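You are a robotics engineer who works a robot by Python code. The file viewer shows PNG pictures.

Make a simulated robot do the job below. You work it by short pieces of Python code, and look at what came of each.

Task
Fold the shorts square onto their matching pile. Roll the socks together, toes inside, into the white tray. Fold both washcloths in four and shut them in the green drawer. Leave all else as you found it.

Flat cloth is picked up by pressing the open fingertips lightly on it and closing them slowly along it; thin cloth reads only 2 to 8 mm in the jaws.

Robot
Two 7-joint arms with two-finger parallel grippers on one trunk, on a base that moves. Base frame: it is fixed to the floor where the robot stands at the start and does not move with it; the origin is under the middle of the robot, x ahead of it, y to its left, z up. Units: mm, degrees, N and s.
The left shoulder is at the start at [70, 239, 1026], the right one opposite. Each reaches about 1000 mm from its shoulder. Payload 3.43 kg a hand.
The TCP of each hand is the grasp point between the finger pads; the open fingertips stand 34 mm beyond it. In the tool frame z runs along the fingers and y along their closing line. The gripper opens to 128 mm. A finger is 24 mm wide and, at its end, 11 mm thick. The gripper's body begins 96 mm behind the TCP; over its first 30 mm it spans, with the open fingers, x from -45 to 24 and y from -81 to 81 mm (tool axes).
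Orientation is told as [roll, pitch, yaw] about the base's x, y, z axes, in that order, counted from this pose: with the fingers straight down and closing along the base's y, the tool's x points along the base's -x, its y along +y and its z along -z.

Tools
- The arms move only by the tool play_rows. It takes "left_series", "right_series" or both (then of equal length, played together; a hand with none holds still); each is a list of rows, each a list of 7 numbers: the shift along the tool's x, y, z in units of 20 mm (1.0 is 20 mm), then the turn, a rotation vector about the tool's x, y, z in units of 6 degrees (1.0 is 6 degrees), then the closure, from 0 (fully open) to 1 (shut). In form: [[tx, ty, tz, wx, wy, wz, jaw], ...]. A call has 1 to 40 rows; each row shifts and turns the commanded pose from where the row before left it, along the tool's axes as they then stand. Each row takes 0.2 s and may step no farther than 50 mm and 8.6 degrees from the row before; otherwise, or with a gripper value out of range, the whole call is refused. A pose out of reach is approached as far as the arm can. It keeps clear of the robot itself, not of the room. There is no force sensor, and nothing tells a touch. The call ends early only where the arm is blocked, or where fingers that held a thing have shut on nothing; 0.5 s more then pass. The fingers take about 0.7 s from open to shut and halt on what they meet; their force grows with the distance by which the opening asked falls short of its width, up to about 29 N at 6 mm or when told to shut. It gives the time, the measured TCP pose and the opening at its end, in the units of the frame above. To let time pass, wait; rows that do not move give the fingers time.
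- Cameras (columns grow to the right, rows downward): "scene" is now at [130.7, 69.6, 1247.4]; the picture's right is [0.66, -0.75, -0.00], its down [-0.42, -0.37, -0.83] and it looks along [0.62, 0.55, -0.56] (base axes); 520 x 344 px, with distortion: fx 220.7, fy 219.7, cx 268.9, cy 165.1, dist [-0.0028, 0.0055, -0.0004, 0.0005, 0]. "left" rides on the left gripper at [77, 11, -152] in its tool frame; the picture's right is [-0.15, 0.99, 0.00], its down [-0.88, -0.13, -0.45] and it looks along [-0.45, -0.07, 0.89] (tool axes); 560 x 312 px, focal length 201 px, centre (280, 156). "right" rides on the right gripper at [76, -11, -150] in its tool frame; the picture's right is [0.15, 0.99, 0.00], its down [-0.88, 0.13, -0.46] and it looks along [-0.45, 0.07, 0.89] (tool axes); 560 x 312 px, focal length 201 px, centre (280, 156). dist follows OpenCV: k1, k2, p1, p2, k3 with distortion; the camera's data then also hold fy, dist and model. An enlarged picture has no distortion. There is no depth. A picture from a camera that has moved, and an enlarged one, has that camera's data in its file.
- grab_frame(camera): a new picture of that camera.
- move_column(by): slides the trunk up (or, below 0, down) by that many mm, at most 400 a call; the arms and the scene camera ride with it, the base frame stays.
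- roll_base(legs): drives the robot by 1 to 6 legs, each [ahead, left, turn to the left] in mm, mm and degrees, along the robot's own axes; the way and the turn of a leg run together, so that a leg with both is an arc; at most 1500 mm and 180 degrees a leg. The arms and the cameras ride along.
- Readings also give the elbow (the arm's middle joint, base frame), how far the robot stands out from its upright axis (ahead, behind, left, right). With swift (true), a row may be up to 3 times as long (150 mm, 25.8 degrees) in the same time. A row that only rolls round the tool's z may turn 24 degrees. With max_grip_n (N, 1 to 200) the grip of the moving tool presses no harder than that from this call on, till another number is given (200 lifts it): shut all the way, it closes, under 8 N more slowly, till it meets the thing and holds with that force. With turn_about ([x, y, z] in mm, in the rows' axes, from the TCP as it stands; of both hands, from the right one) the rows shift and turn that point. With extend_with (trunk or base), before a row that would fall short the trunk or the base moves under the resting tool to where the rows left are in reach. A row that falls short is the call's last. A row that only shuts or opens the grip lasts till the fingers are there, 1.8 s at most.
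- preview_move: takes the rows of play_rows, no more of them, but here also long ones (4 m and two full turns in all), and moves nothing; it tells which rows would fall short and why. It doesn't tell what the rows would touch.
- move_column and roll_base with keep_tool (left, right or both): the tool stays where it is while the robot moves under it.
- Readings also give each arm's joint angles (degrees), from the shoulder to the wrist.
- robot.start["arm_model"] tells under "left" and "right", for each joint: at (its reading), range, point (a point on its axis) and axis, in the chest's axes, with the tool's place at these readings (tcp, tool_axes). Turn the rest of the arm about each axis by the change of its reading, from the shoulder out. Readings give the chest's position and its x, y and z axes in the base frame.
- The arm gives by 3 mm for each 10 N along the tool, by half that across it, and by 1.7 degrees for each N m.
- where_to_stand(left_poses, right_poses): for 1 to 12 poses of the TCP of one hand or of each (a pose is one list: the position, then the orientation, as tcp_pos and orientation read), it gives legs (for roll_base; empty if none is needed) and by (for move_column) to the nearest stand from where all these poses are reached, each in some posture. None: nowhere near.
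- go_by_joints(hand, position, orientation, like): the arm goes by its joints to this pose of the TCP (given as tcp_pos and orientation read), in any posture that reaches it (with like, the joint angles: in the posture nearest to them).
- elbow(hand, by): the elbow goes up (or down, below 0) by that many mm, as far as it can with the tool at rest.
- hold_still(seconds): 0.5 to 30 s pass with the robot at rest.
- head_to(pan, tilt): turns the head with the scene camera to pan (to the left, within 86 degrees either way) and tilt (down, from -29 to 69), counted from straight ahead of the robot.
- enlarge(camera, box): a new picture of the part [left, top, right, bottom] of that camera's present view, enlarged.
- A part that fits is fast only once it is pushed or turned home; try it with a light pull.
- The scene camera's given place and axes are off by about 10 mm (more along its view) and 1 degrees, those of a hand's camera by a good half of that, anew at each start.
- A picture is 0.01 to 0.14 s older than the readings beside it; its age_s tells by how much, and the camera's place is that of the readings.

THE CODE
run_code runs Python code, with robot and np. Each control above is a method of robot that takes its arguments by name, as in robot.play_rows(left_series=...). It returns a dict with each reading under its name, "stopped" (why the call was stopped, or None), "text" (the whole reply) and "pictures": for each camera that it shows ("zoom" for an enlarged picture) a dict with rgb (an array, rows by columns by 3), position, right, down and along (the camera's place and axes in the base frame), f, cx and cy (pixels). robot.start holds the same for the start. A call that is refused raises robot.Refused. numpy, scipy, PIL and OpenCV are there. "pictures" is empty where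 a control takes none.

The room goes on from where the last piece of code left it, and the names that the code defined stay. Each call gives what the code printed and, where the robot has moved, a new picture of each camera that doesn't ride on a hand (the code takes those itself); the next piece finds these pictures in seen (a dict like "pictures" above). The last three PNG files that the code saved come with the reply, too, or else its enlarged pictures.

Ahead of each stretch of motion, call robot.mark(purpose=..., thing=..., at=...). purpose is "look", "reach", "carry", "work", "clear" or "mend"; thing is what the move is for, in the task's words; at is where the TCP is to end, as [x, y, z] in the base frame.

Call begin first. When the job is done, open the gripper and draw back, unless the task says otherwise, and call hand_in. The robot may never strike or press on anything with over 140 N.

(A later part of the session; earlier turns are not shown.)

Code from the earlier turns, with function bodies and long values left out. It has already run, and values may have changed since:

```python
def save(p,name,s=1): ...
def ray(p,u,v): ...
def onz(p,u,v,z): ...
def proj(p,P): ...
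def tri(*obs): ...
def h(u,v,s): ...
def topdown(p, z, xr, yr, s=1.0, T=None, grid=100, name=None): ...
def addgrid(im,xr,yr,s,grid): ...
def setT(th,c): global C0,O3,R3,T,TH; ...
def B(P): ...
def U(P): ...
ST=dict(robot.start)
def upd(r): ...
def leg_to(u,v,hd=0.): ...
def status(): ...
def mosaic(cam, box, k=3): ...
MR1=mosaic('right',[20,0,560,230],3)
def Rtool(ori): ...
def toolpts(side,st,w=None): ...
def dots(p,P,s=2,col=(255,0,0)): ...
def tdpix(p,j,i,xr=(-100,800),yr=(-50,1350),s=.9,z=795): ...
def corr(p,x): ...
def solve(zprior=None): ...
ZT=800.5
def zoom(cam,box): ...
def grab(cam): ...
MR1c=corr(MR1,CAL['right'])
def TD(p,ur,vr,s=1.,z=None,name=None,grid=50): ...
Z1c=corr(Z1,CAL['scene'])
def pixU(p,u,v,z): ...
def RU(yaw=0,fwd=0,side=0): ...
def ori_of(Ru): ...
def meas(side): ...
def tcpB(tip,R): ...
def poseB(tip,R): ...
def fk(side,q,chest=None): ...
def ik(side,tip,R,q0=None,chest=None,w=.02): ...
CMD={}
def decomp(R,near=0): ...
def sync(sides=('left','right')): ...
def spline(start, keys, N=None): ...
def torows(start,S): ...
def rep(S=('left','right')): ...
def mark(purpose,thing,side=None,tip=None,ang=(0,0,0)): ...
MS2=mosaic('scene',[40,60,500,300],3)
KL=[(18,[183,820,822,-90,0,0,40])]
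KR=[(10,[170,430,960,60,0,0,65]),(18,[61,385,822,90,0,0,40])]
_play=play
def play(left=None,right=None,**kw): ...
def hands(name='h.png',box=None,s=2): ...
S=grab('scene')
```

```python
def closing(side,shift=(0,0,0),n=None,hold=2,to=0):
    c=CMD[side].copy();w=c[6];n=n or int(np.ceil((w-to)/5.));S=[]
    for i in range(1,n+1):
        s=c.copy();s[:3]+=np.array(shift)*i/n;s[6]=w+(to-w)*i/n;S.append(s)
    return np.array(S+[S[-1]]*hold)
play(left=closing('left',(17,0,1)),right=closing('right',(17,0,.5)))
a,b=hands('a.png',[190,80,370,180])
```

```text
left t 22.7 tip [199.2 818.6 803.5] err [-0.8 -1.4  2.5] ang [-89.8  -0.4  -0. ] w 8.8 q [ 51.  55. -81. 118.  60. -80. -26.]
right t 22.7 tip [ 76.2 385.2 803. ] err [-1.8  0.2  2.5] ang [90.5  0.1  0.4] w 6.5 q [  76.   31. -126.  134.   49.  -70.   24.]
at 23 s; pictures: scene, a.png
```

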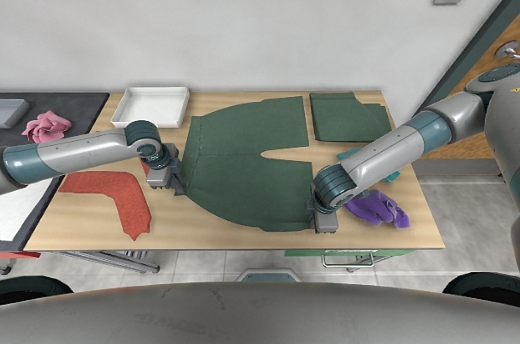

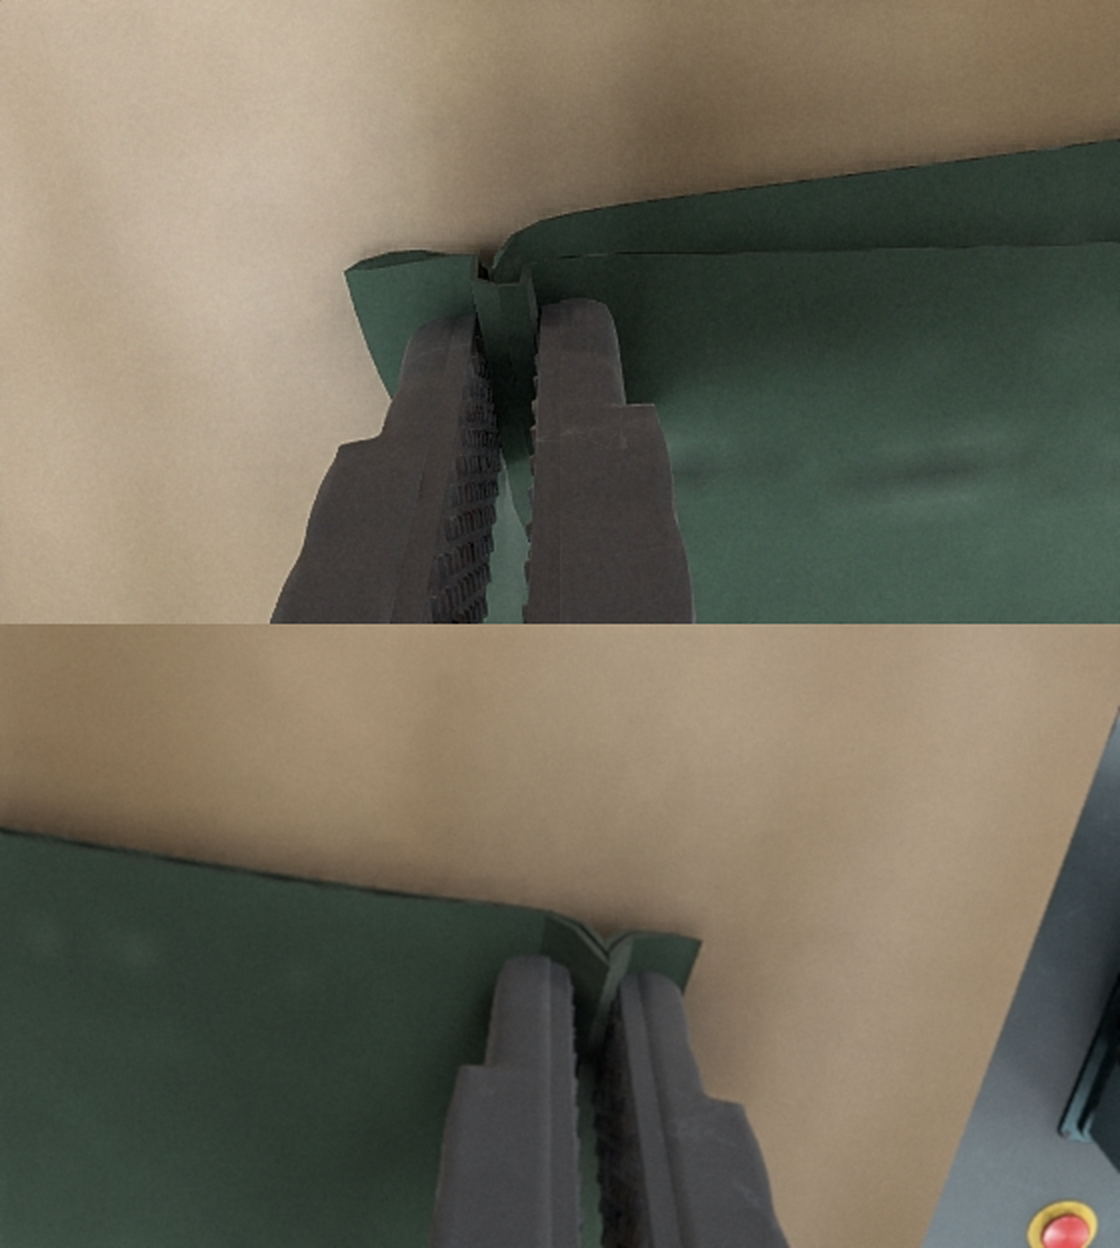

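```python
mark('work','shorts',tip=[607,385,820],ang=(90,0,0))
play(left=[(4,[218,820,840]),(11,[292,820,897])],right=[(4,[115,385,875]),(11,[288,385,1000])])
S=grab('scene');save(S,'a.png',2)
a,b=hands('b.png')
print(ST['left_gripper_width'],ST['right_gripper_width'])
```

```text
left t 25.4 tip [292.3 819.5 896.2] err [ 0.3 -0.5 -0.8] ang [-89.8  -0.    0.1] w 8.8 q [ 63.  51. -76. 110.  72. -88. -33.]
right t 25.4 tip [ 287.3  385.1 1000.1] err [-0.7  0.1  0.1] ang [90.4 -0.   0.3] w 6.5 q [ 102.   34. -113.  114.   92.  -71.  -13.]
8.8 6.5
at 27 s; pictures: scene, a.png, b.png
```

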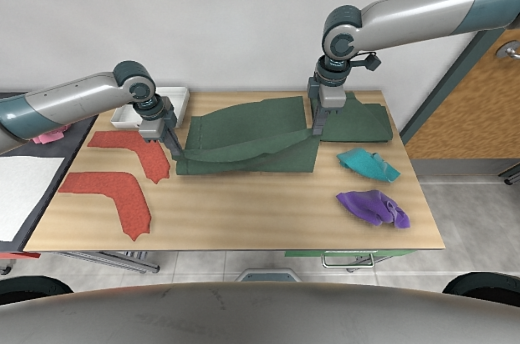

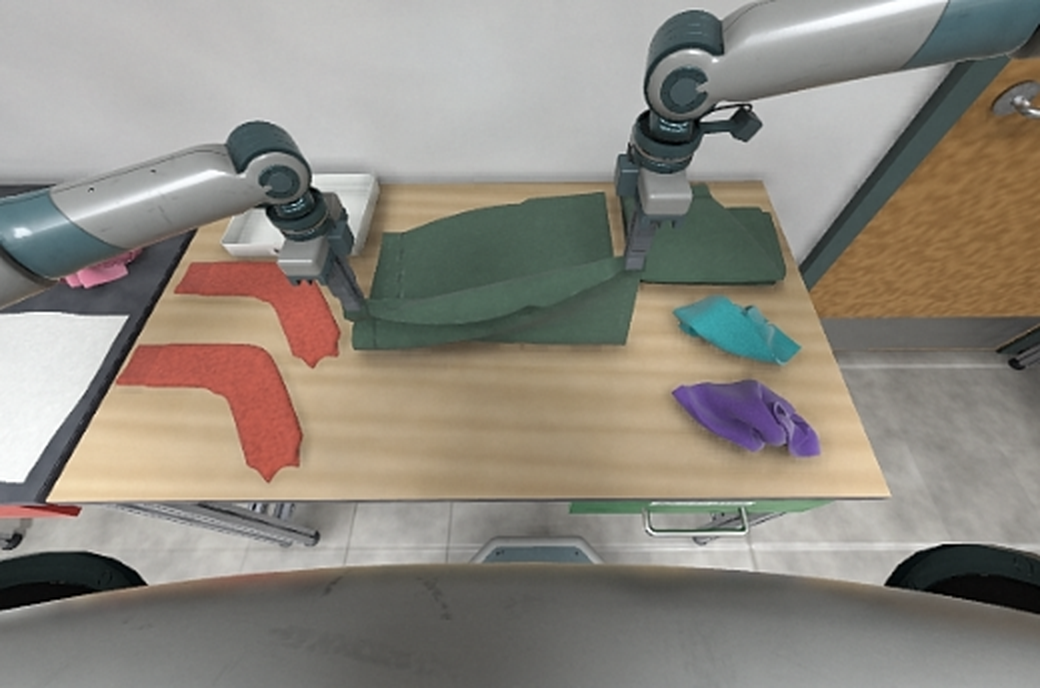

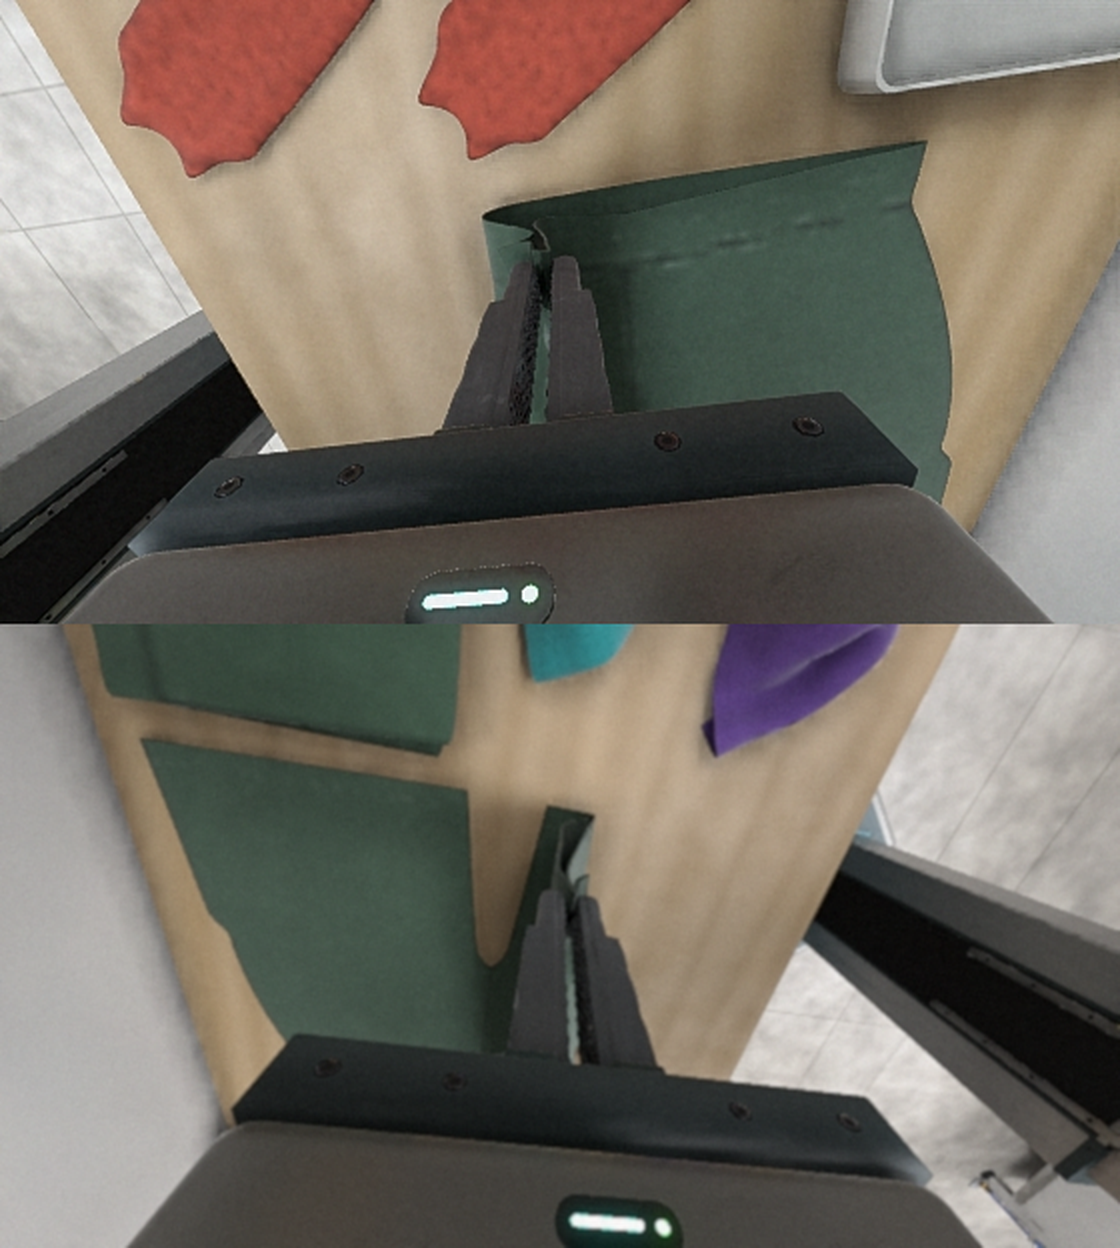

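```python
upd(robot.roll_base(legs=[[105,0,0]]));sync();status()
KL=[(5,[452,820,868,-90,-6,0]),(12,[486,820,816,-90,-20,0])];KR=[(5,[510,385,940,90,0,0]),(12,[606,385,818,90,0,0])]
play(left=KL,right=KR,preview=True)
play(left=KL,right=KR)
upd(robot.head_to(pan=0,tilt=60))
M=mosaic('scene',[120,60,400,240],4);save(M,'a.png')
a,b=hands('b.png')
```

```text
t 28.4 base uv [-152.1  528. ] hd 0.0 chest z 1316.3 head [0.1, 57.9] out [620.0, 300.0, 630.0, 530.0]
left [399.4 819.1 929.1] ori [ -0.2   0.1 -89.8] w 8.8 q [ 63.   51.1 -76.5 109.4  71.5 -88.1 -33.2] elbow [ 182.5 1082.  1190. ]
right [ 394.7  384.9 1033.5] ori [ 0.  -0.3 90.4] w 6.5 q [ 101.7   33.5 -112.9  113.6   92.4  -70.8  -12.5] elbow [ 287.9   78.1 1380. ]
{'left': (np.float64(16.3), np.float64(2.7)), 'right': (np.float64(33.9), np.float64(0.2))} every row is in reach
left t 32.1 tip [485.3 820.1 817.2] err [-0.7  0.1  1.2] ang [-90.1 -19.6   0. ] w 8.7 q [ 65.  30. -79.  60.  81. -95. -61.]
right t 32.1 tip [604.9 385.3 818.9] err [-1.1  0.3  0.9] ang [90. -0. -0.] w 6.5 q [  79.   13. -111.   50.   97.  -66.  -53.]
at 33 s; pictures: scene, a.png, b.png
```

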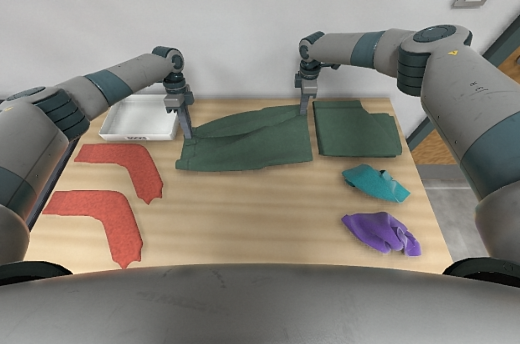

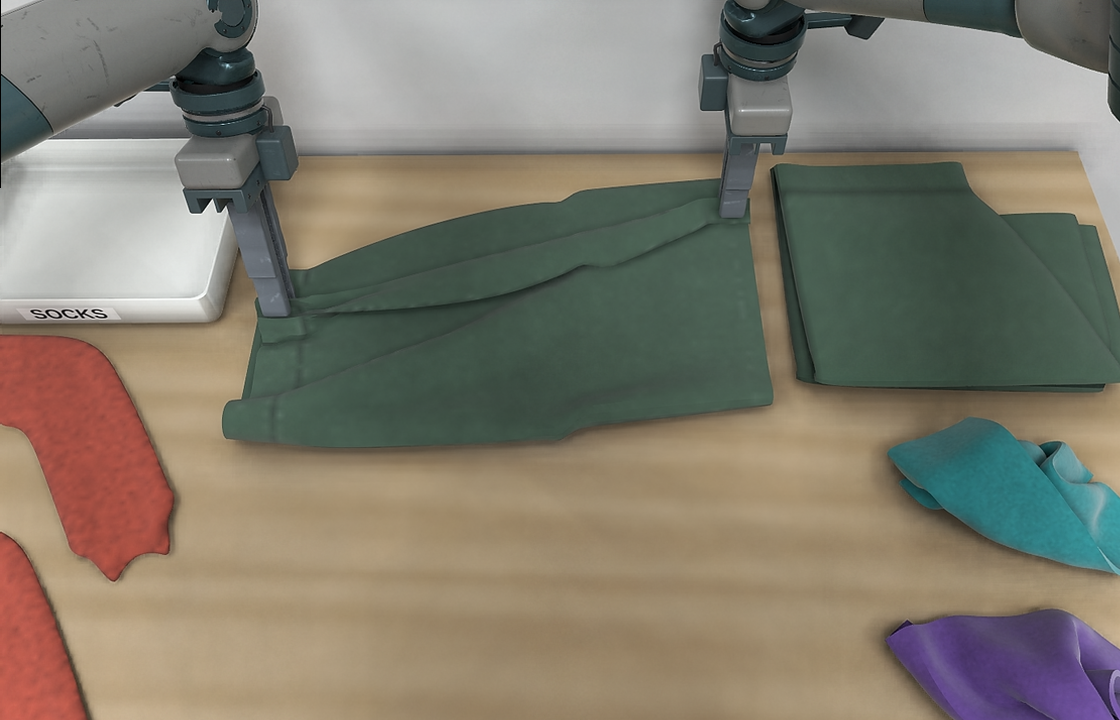

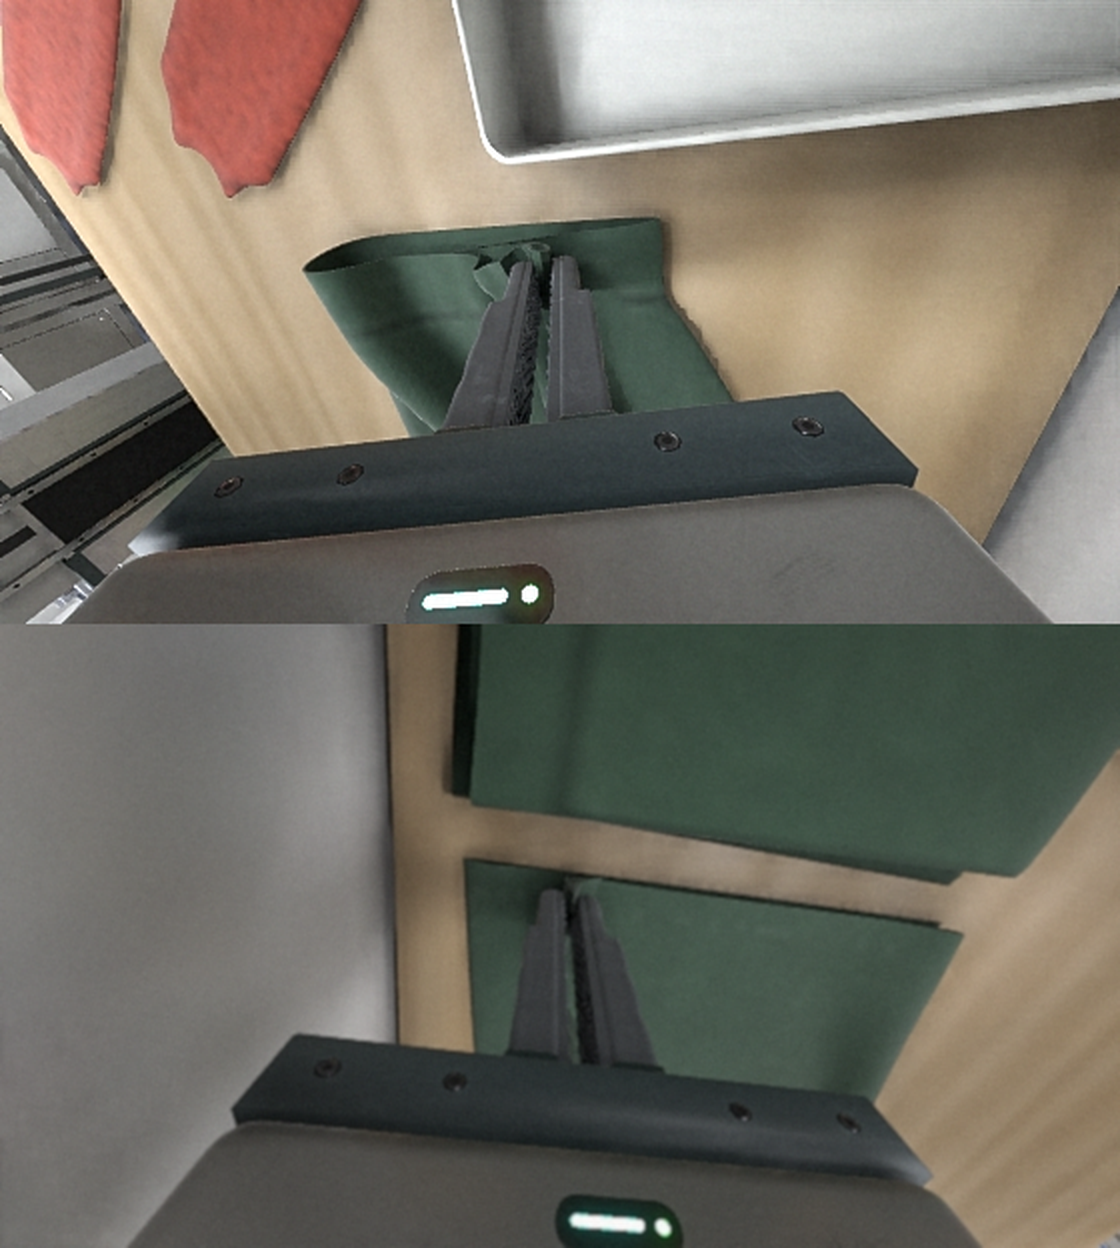

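```python
ia=TD(M,(280,720),(300,900),1.6,z=ZT+8);ib=TD(MS2,(280,720),(300,900),1.6)
save(ia,'a.png')
a=zoom('left',[130,80,370,213]);b=zoom('right',[200,80,500,247])
save(np.vstack([a['rgb'],b['rgb']]),'b.png',2)
for uv in [(388,100),(395,250)]:
    pass
Rg=grab('right')
print([U(onz(Rg,*h(u,v,2),800)) for u,v in[(386,50),(392,200),(398,400)]])
```

```text
[array([703.2, 291.3, 800. ]), array([702.8, 358.2, 800. ]), array([703.3, 492.6, 800. ])]
at 33 s; pictures: a.png, b.png
```

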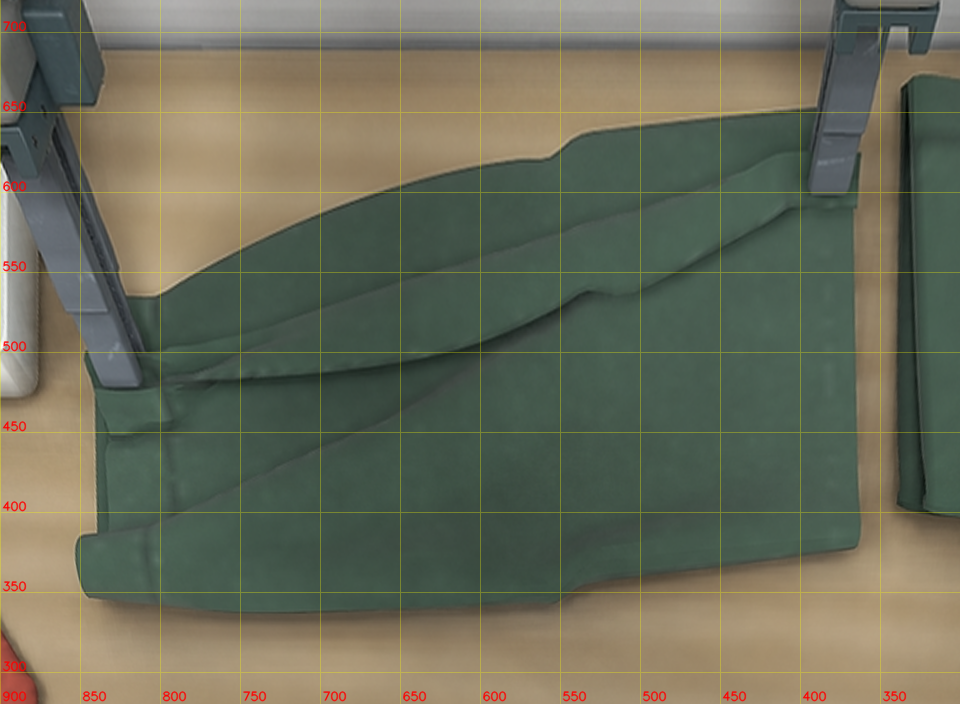

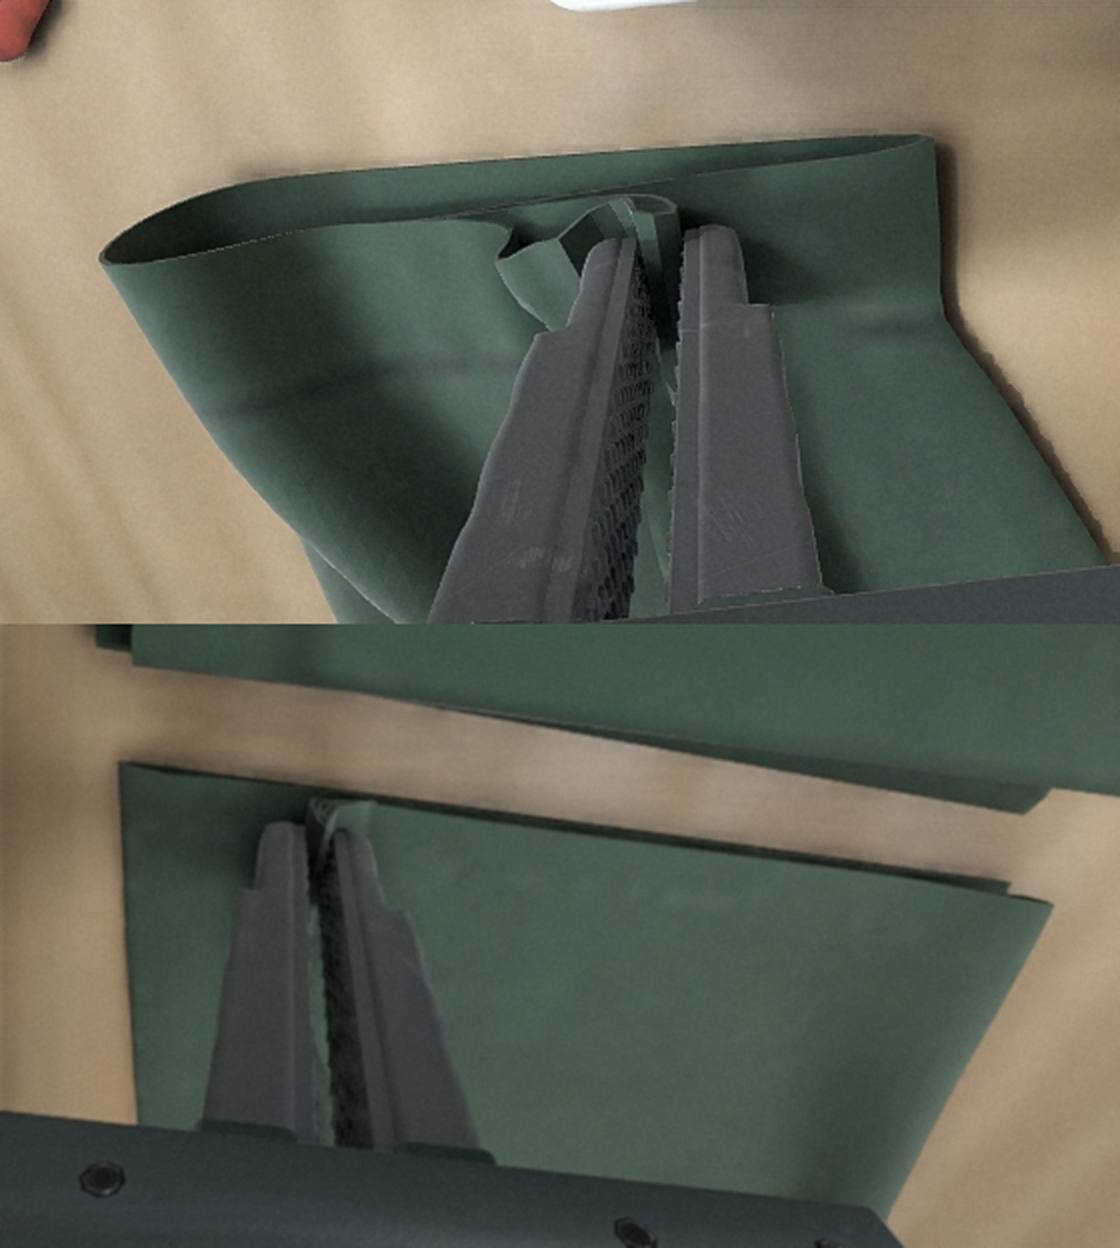

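```python
play(left=[(3,[493,820,813,-90,-20,0])],right=[(3,[612,385,815,90,2,0])],quiet=True)
mark('clear','shorts',tip=[632,385,880],ang=(90,18,0))
play(left=[(3,[500,820,815,-90,-20,0,24]),(9,[530,818,875,-90,-8,0,30])],right=[(3,[618,385,817,90,5,0,24]),(9,[636,387,880,90,20,0,30])])
M=mosaic('scene',[120,60,400,240],4);save(M,'a.png')
a,b=hands('b.png')
```

```text
left t 36.9 tip [529.  818.  876.1] err [-1.  -0.   1.1] ang [-90.   -7.8   0.1] w 30.4 q [ 69.  34. -78.  70.  78. -91. -55.]
right t 36.9 tip [635.1 387.  881.8] err [-0.9  0.   1.8] ang [89.9 20.  -0. ] w 30.4 q [  88.   21. -117.   75.   75.  -52.  -26.]
at 37 s; pictures: scene, a.png, b.png
```

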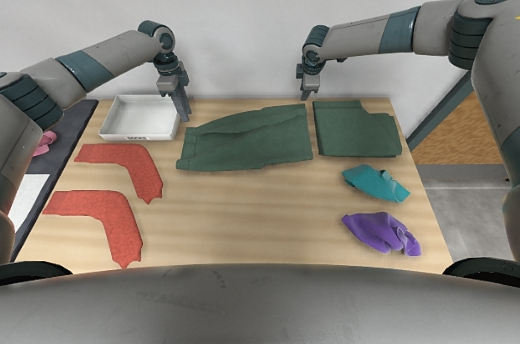

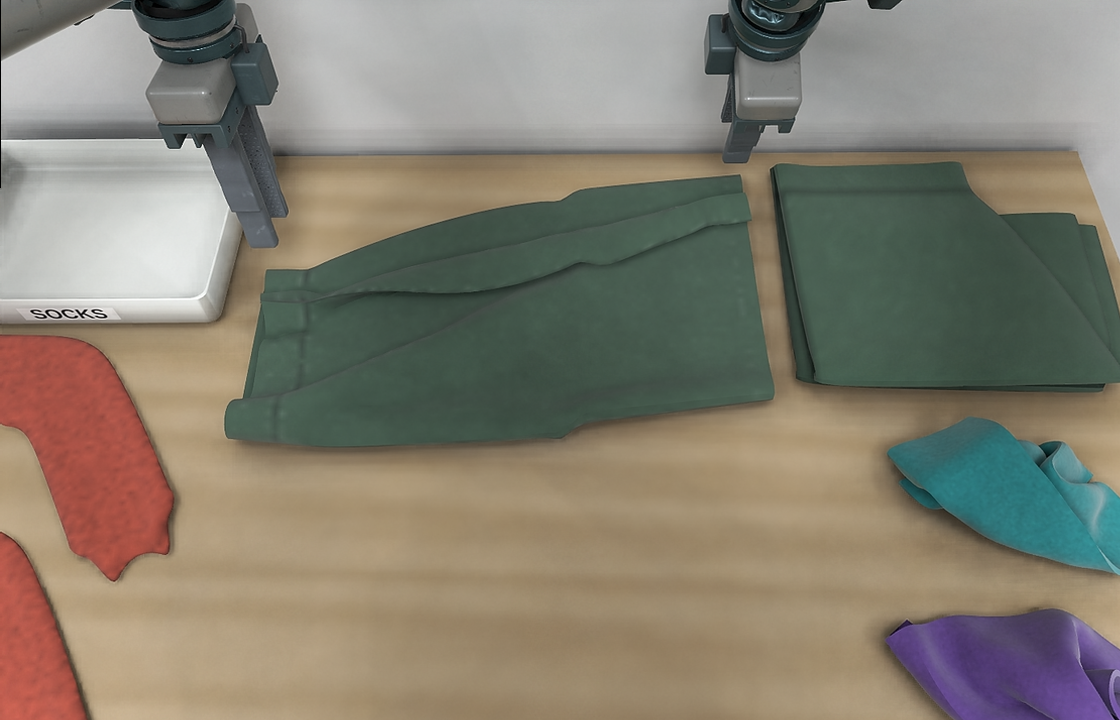

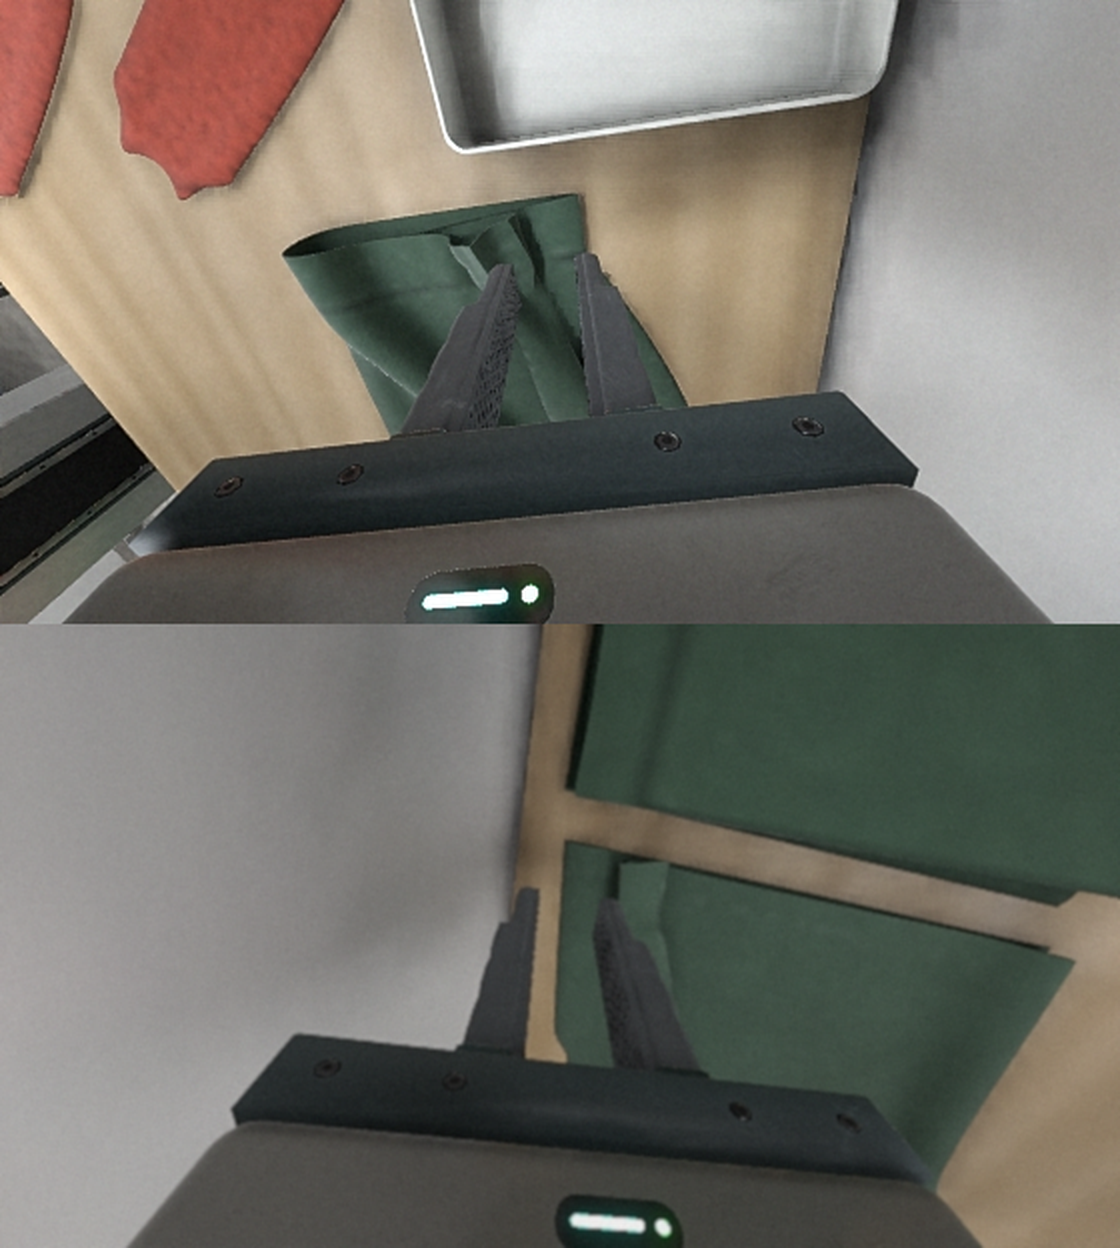

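```python
a=zoom('left',[190,80,350,220]);b=zoom('right',[260,100,400,220])
print(a['rgb'].shape,b['rgb'].shape)
save(a,'a.png',2.4);save(b,'b.png',2.4)
TD(M,(300,720),(320,900),2,z=ZT+10,name='c.png');
```

```text
(312, 560, 3) (312, 560, 3)
at 37 s; pictures: a.png, b.png, c.png
```

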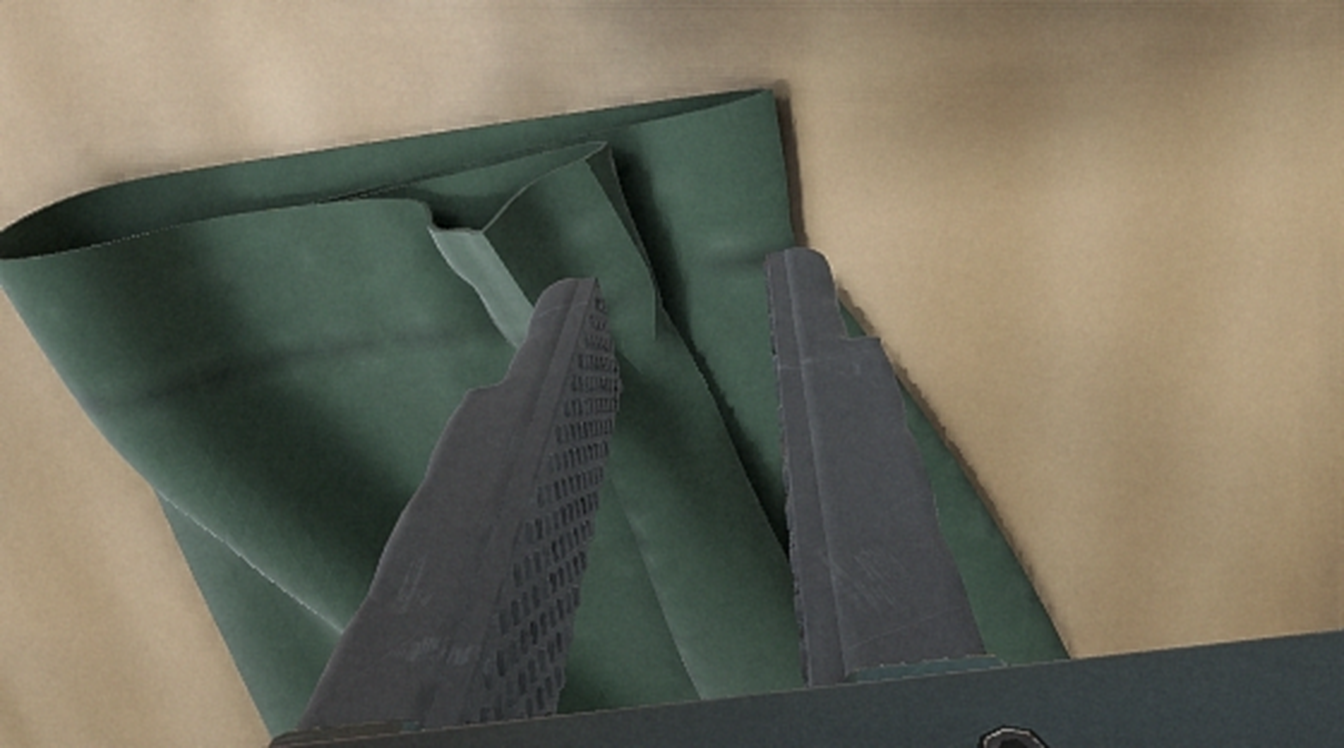

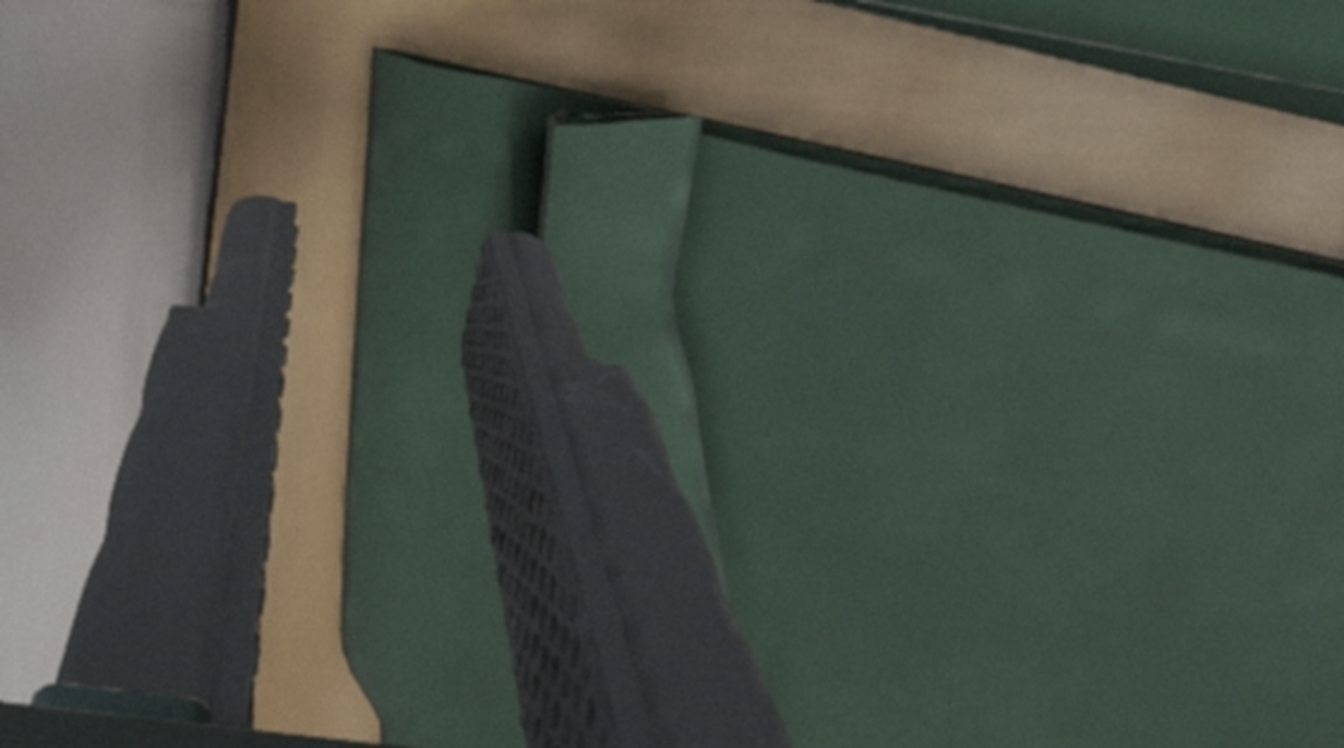

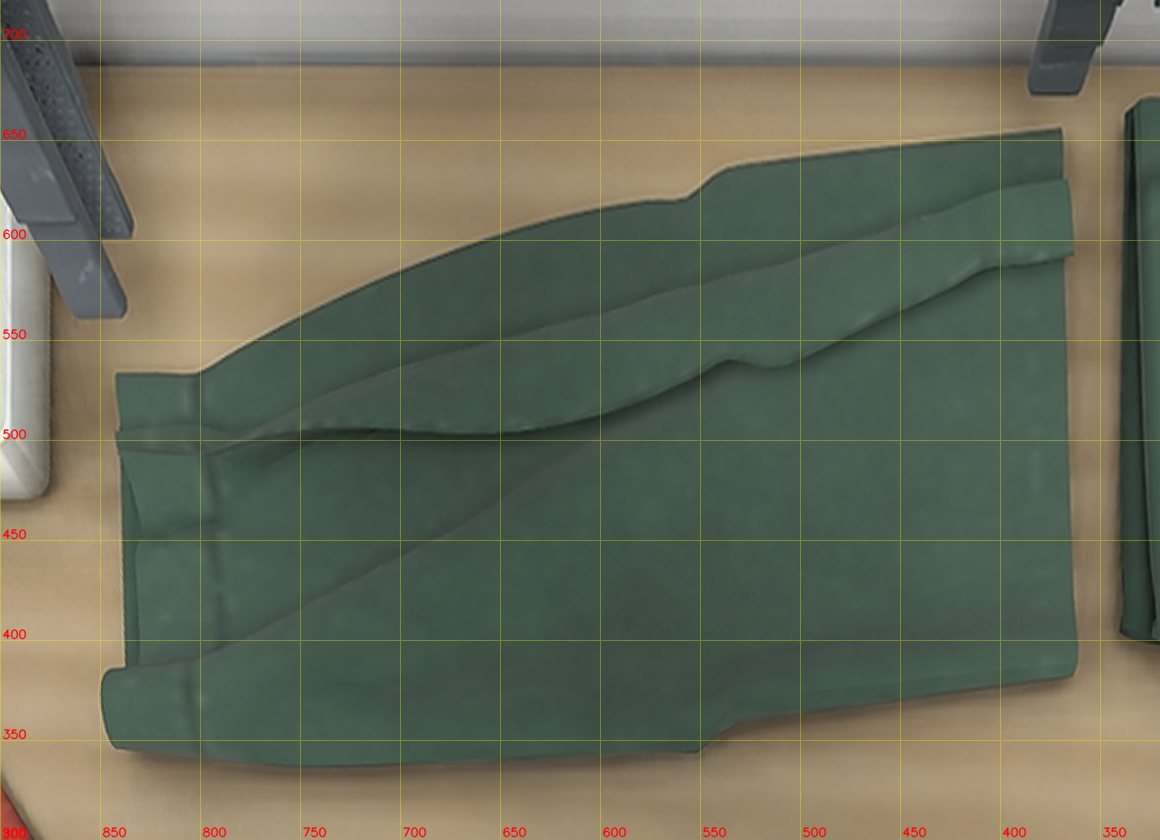

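```python
mark('mend','shorts',tip=[640,462,810],ang=(6,8,0))
KL=[(9,[478,700,850,-12,0,0,100]),(13,[476,695,810,0,0,0,100]),(15,[482,695,809.5,1,0,0]),(25,[578,700,809.5,21,0,0]),(29,[592,700,850,22,0,0])]
KR=[(9,[545,455,850,32,4,0,112]),(13,[537,460,810,23,0,0,112]),(15,[543,460,809.5,22,0,0]),(25,[638,460,810.5,6,7,0]),(29,[645,460,852,5,12,0])]
play(left=KL,right=KR,preview=True)
play(left=KL,right=KR)
M=mosaic('scene',[120,60,400,240],4);save(M,'a.png')
a,b=hands('b.png')
```

```text
{'left': (np.float64(14.8), np.float64(8.4)), 'right': (np.float64(11.9), np.float64(6.4))} every row is in reach
left t 46.9 tip [591.1 700.  850.8] err [-0.9 -0.   0.8] ang [21.7  0.1 -0.3] w 98.4 q [ 64.  19. -67.  60.  62. -89.  58.]
right t 46.9 tip [644.1 460.  853.2] err [-0.9  0.   1.2] ang [ 4.9 11.9 -0.2] w 110.5 q [  82.    8. -111.   54.   87.  -59.   46.]
at 47 s; pictures: scene, a.png, b.png
```

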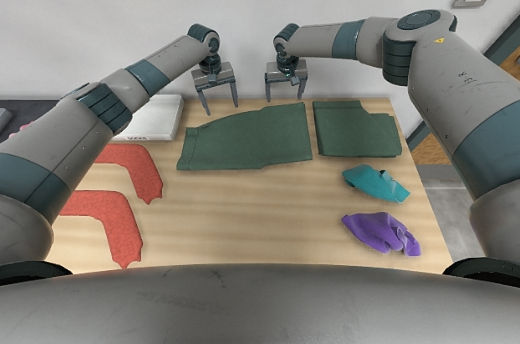

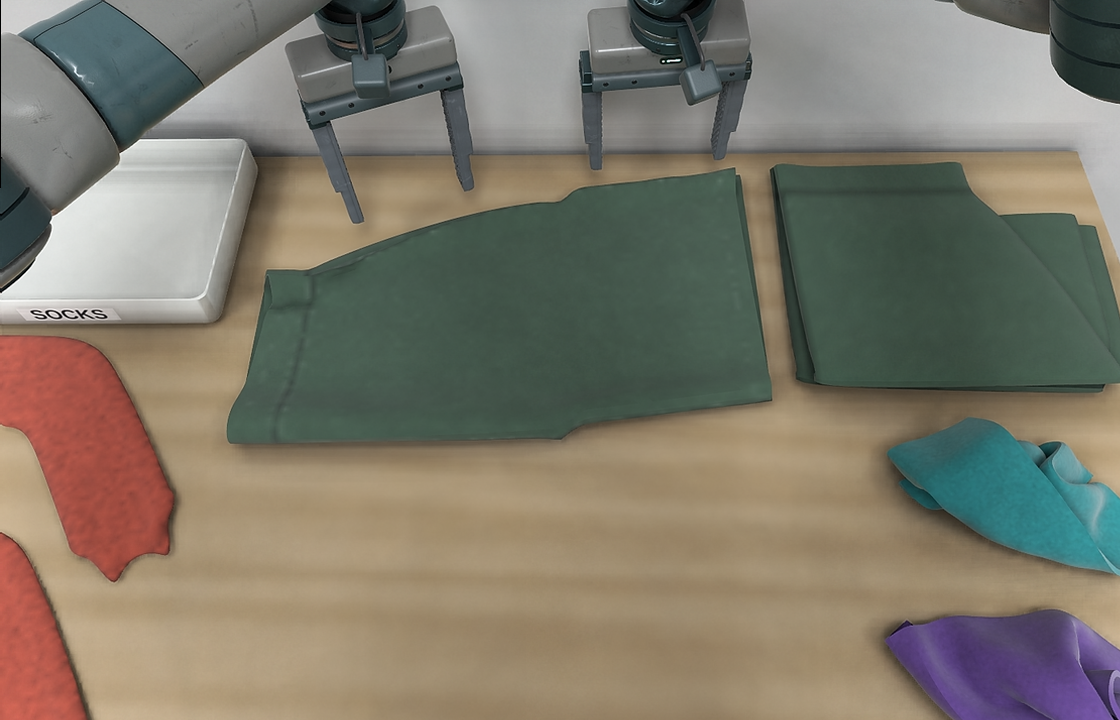

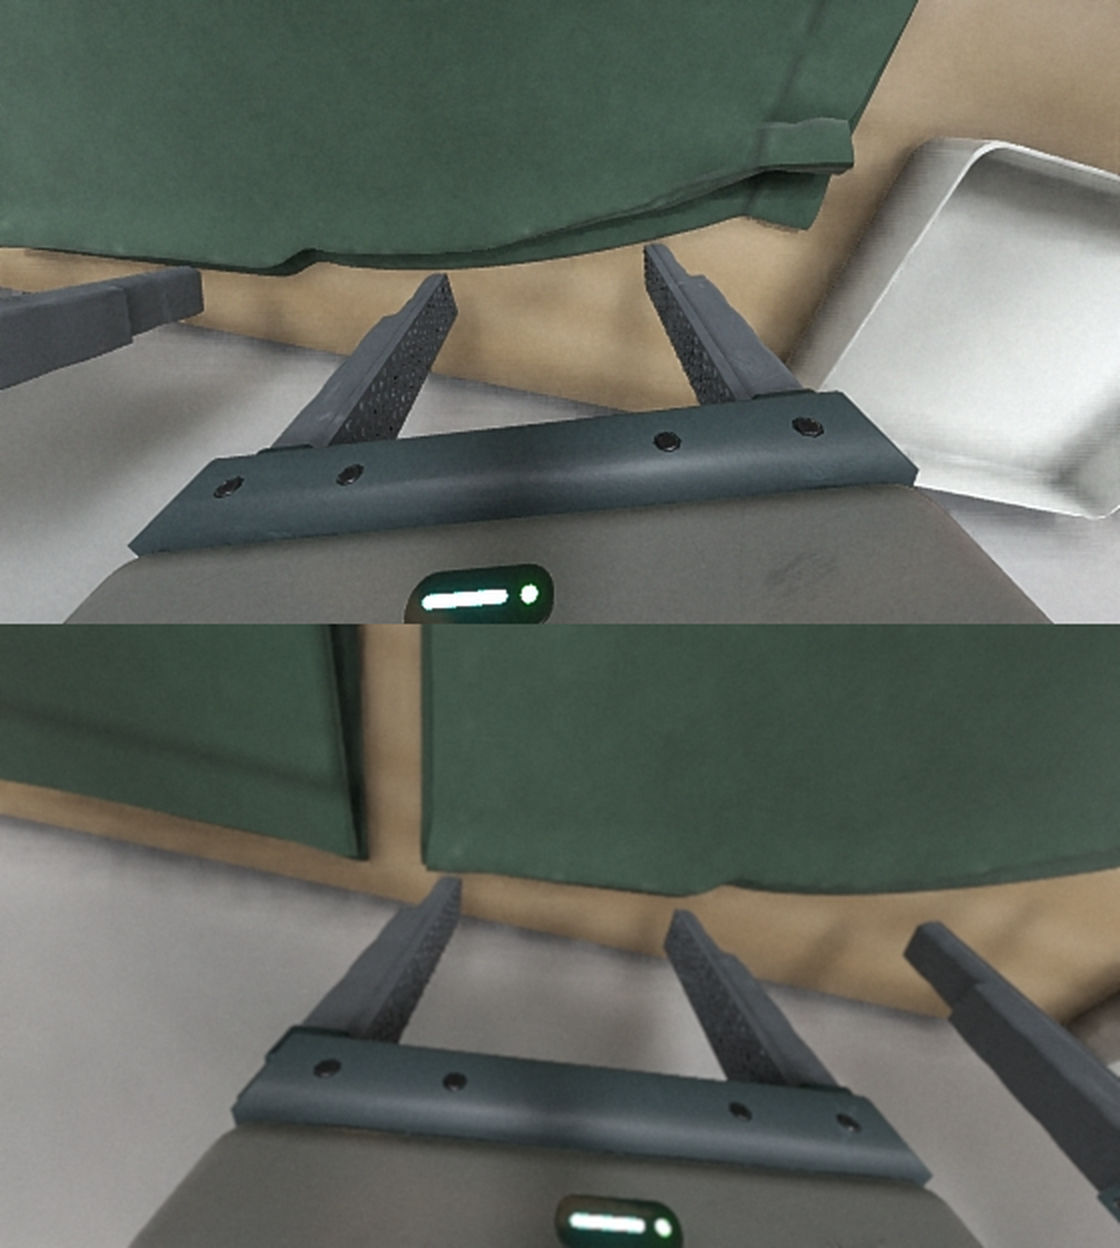

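```python
M3=M
print('waistL',[ (U(X),e) for X,e in [tri((M3,777,166),(b,*h(359,858-624,2)),(Rg,*h(472,181,2)))]])
print('foldL',[ (U(X),e) for X,e in [tri((M3,815,381),(Rg,*h(1025,252,2)),(Z1c,*h(236,492,2)))]])
print('waistR',[ (U(X),e) for X,e in [tri((M3,960,163),(Z1c,*h(508,114,2)),(MR1c,*tdpix(MR1,1107,129)))]])
M4=mosaic('scene',[170,80,430,240],4)
TD(M4,(300,720),(0,900),1.4,z=ZT+6,name='a.png')
TD(M4,(300,720),(0,420),2,z=ZT+42,name='b.png');
```

```text
waistL [(array([658., 336., 822.]), [4.0, 2.3, 1.9])]
foldL [(array([388.9, 328.8, 828.2]), [1.0, 0.3, 1.1])]
waistR [(array([618.1, 163.2, 855.7]), [4.3, 4.0, 2.4])]
at 47 s; pictures: a.png, b.png
```

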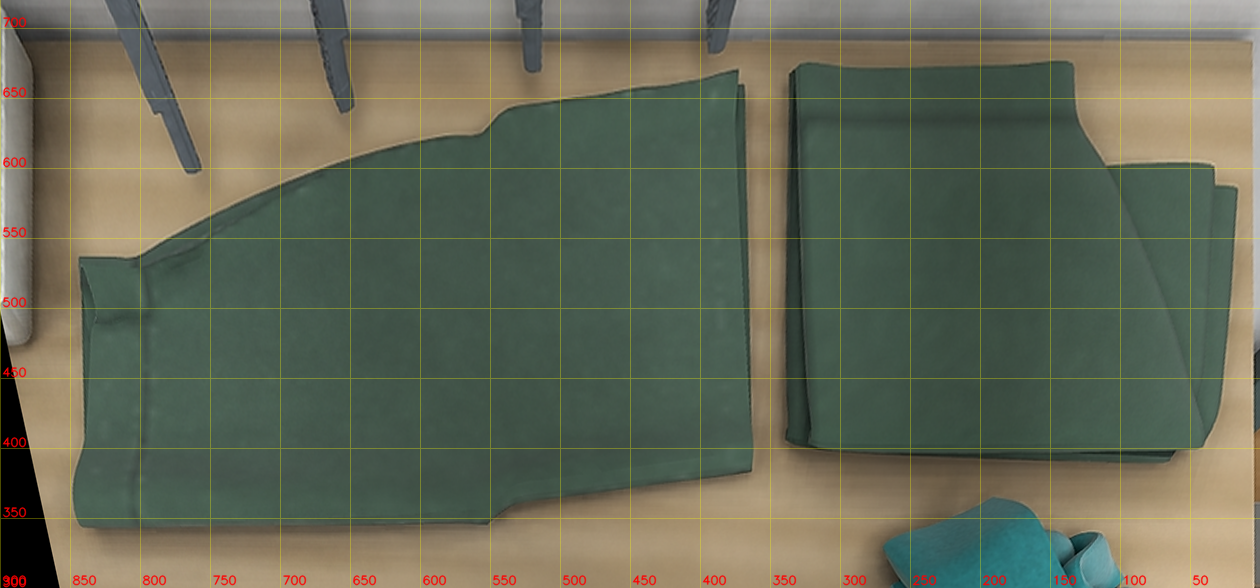

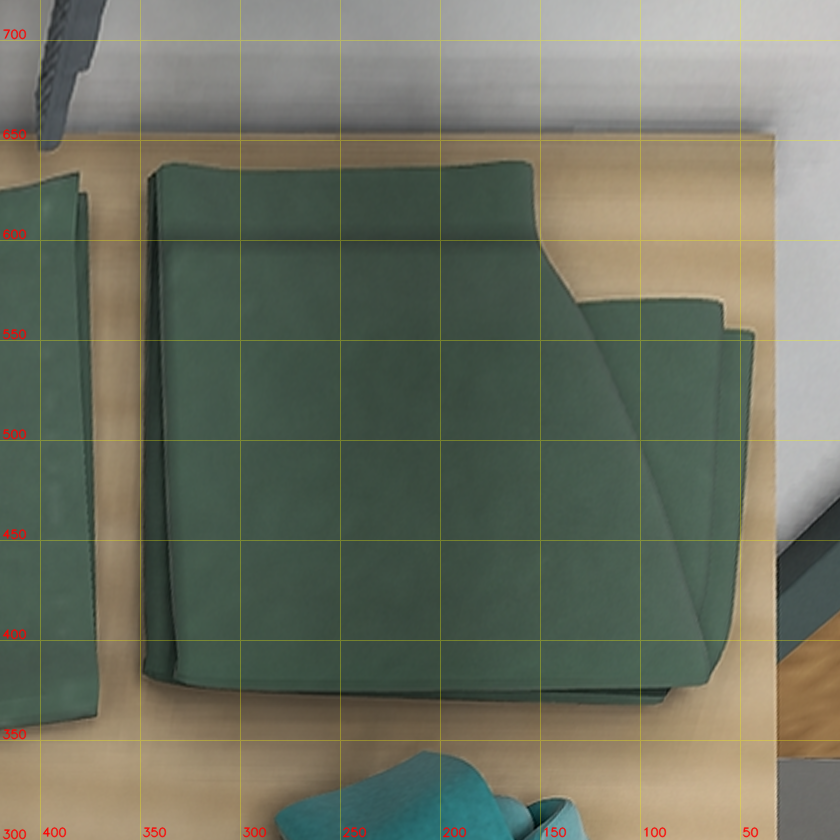

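```python
mark('reach','shorts',tip=[597,582,808],ang=(0,12,0))
KL=[(8,[390,590,850,2,0,0,54]),(12,[372,582,812,0,0,0,52]),(14,[372,582,803.5])]
KR=[(3,[640,465,856]),(10,[602,575,835,0,12,0,54]),(12,[597,582,814,0,12,0,52]),(14,[597,582,805.5])]
play(left=KL,right=KR,preview=True)
play(left=KL,right=KR)
a,b=hands('a.png')
```

```text
{'left': (np.float64(40.9), np.float64(3.5)), 'right': (np.float64(22.7), np.float64(1.1))} every row is in reach
left t 50.4 tip [370.6 581.4 806. ] err [-1.4 -0.6  2.5] ang [0.  0.1 0. ] w 51.5 q [ 52.  22. -76. 101.  55. -94.  74.]
right t 50.4 tip [595.5 582.5 808.3] err [-1.5  0.5  2.8] ang [ 0.1 11.9 -0.1] w 50.8 q [  77.   -4. -112.   49.   82.  -59.   60.]
at 50 s; pictures: scene, a.png
```

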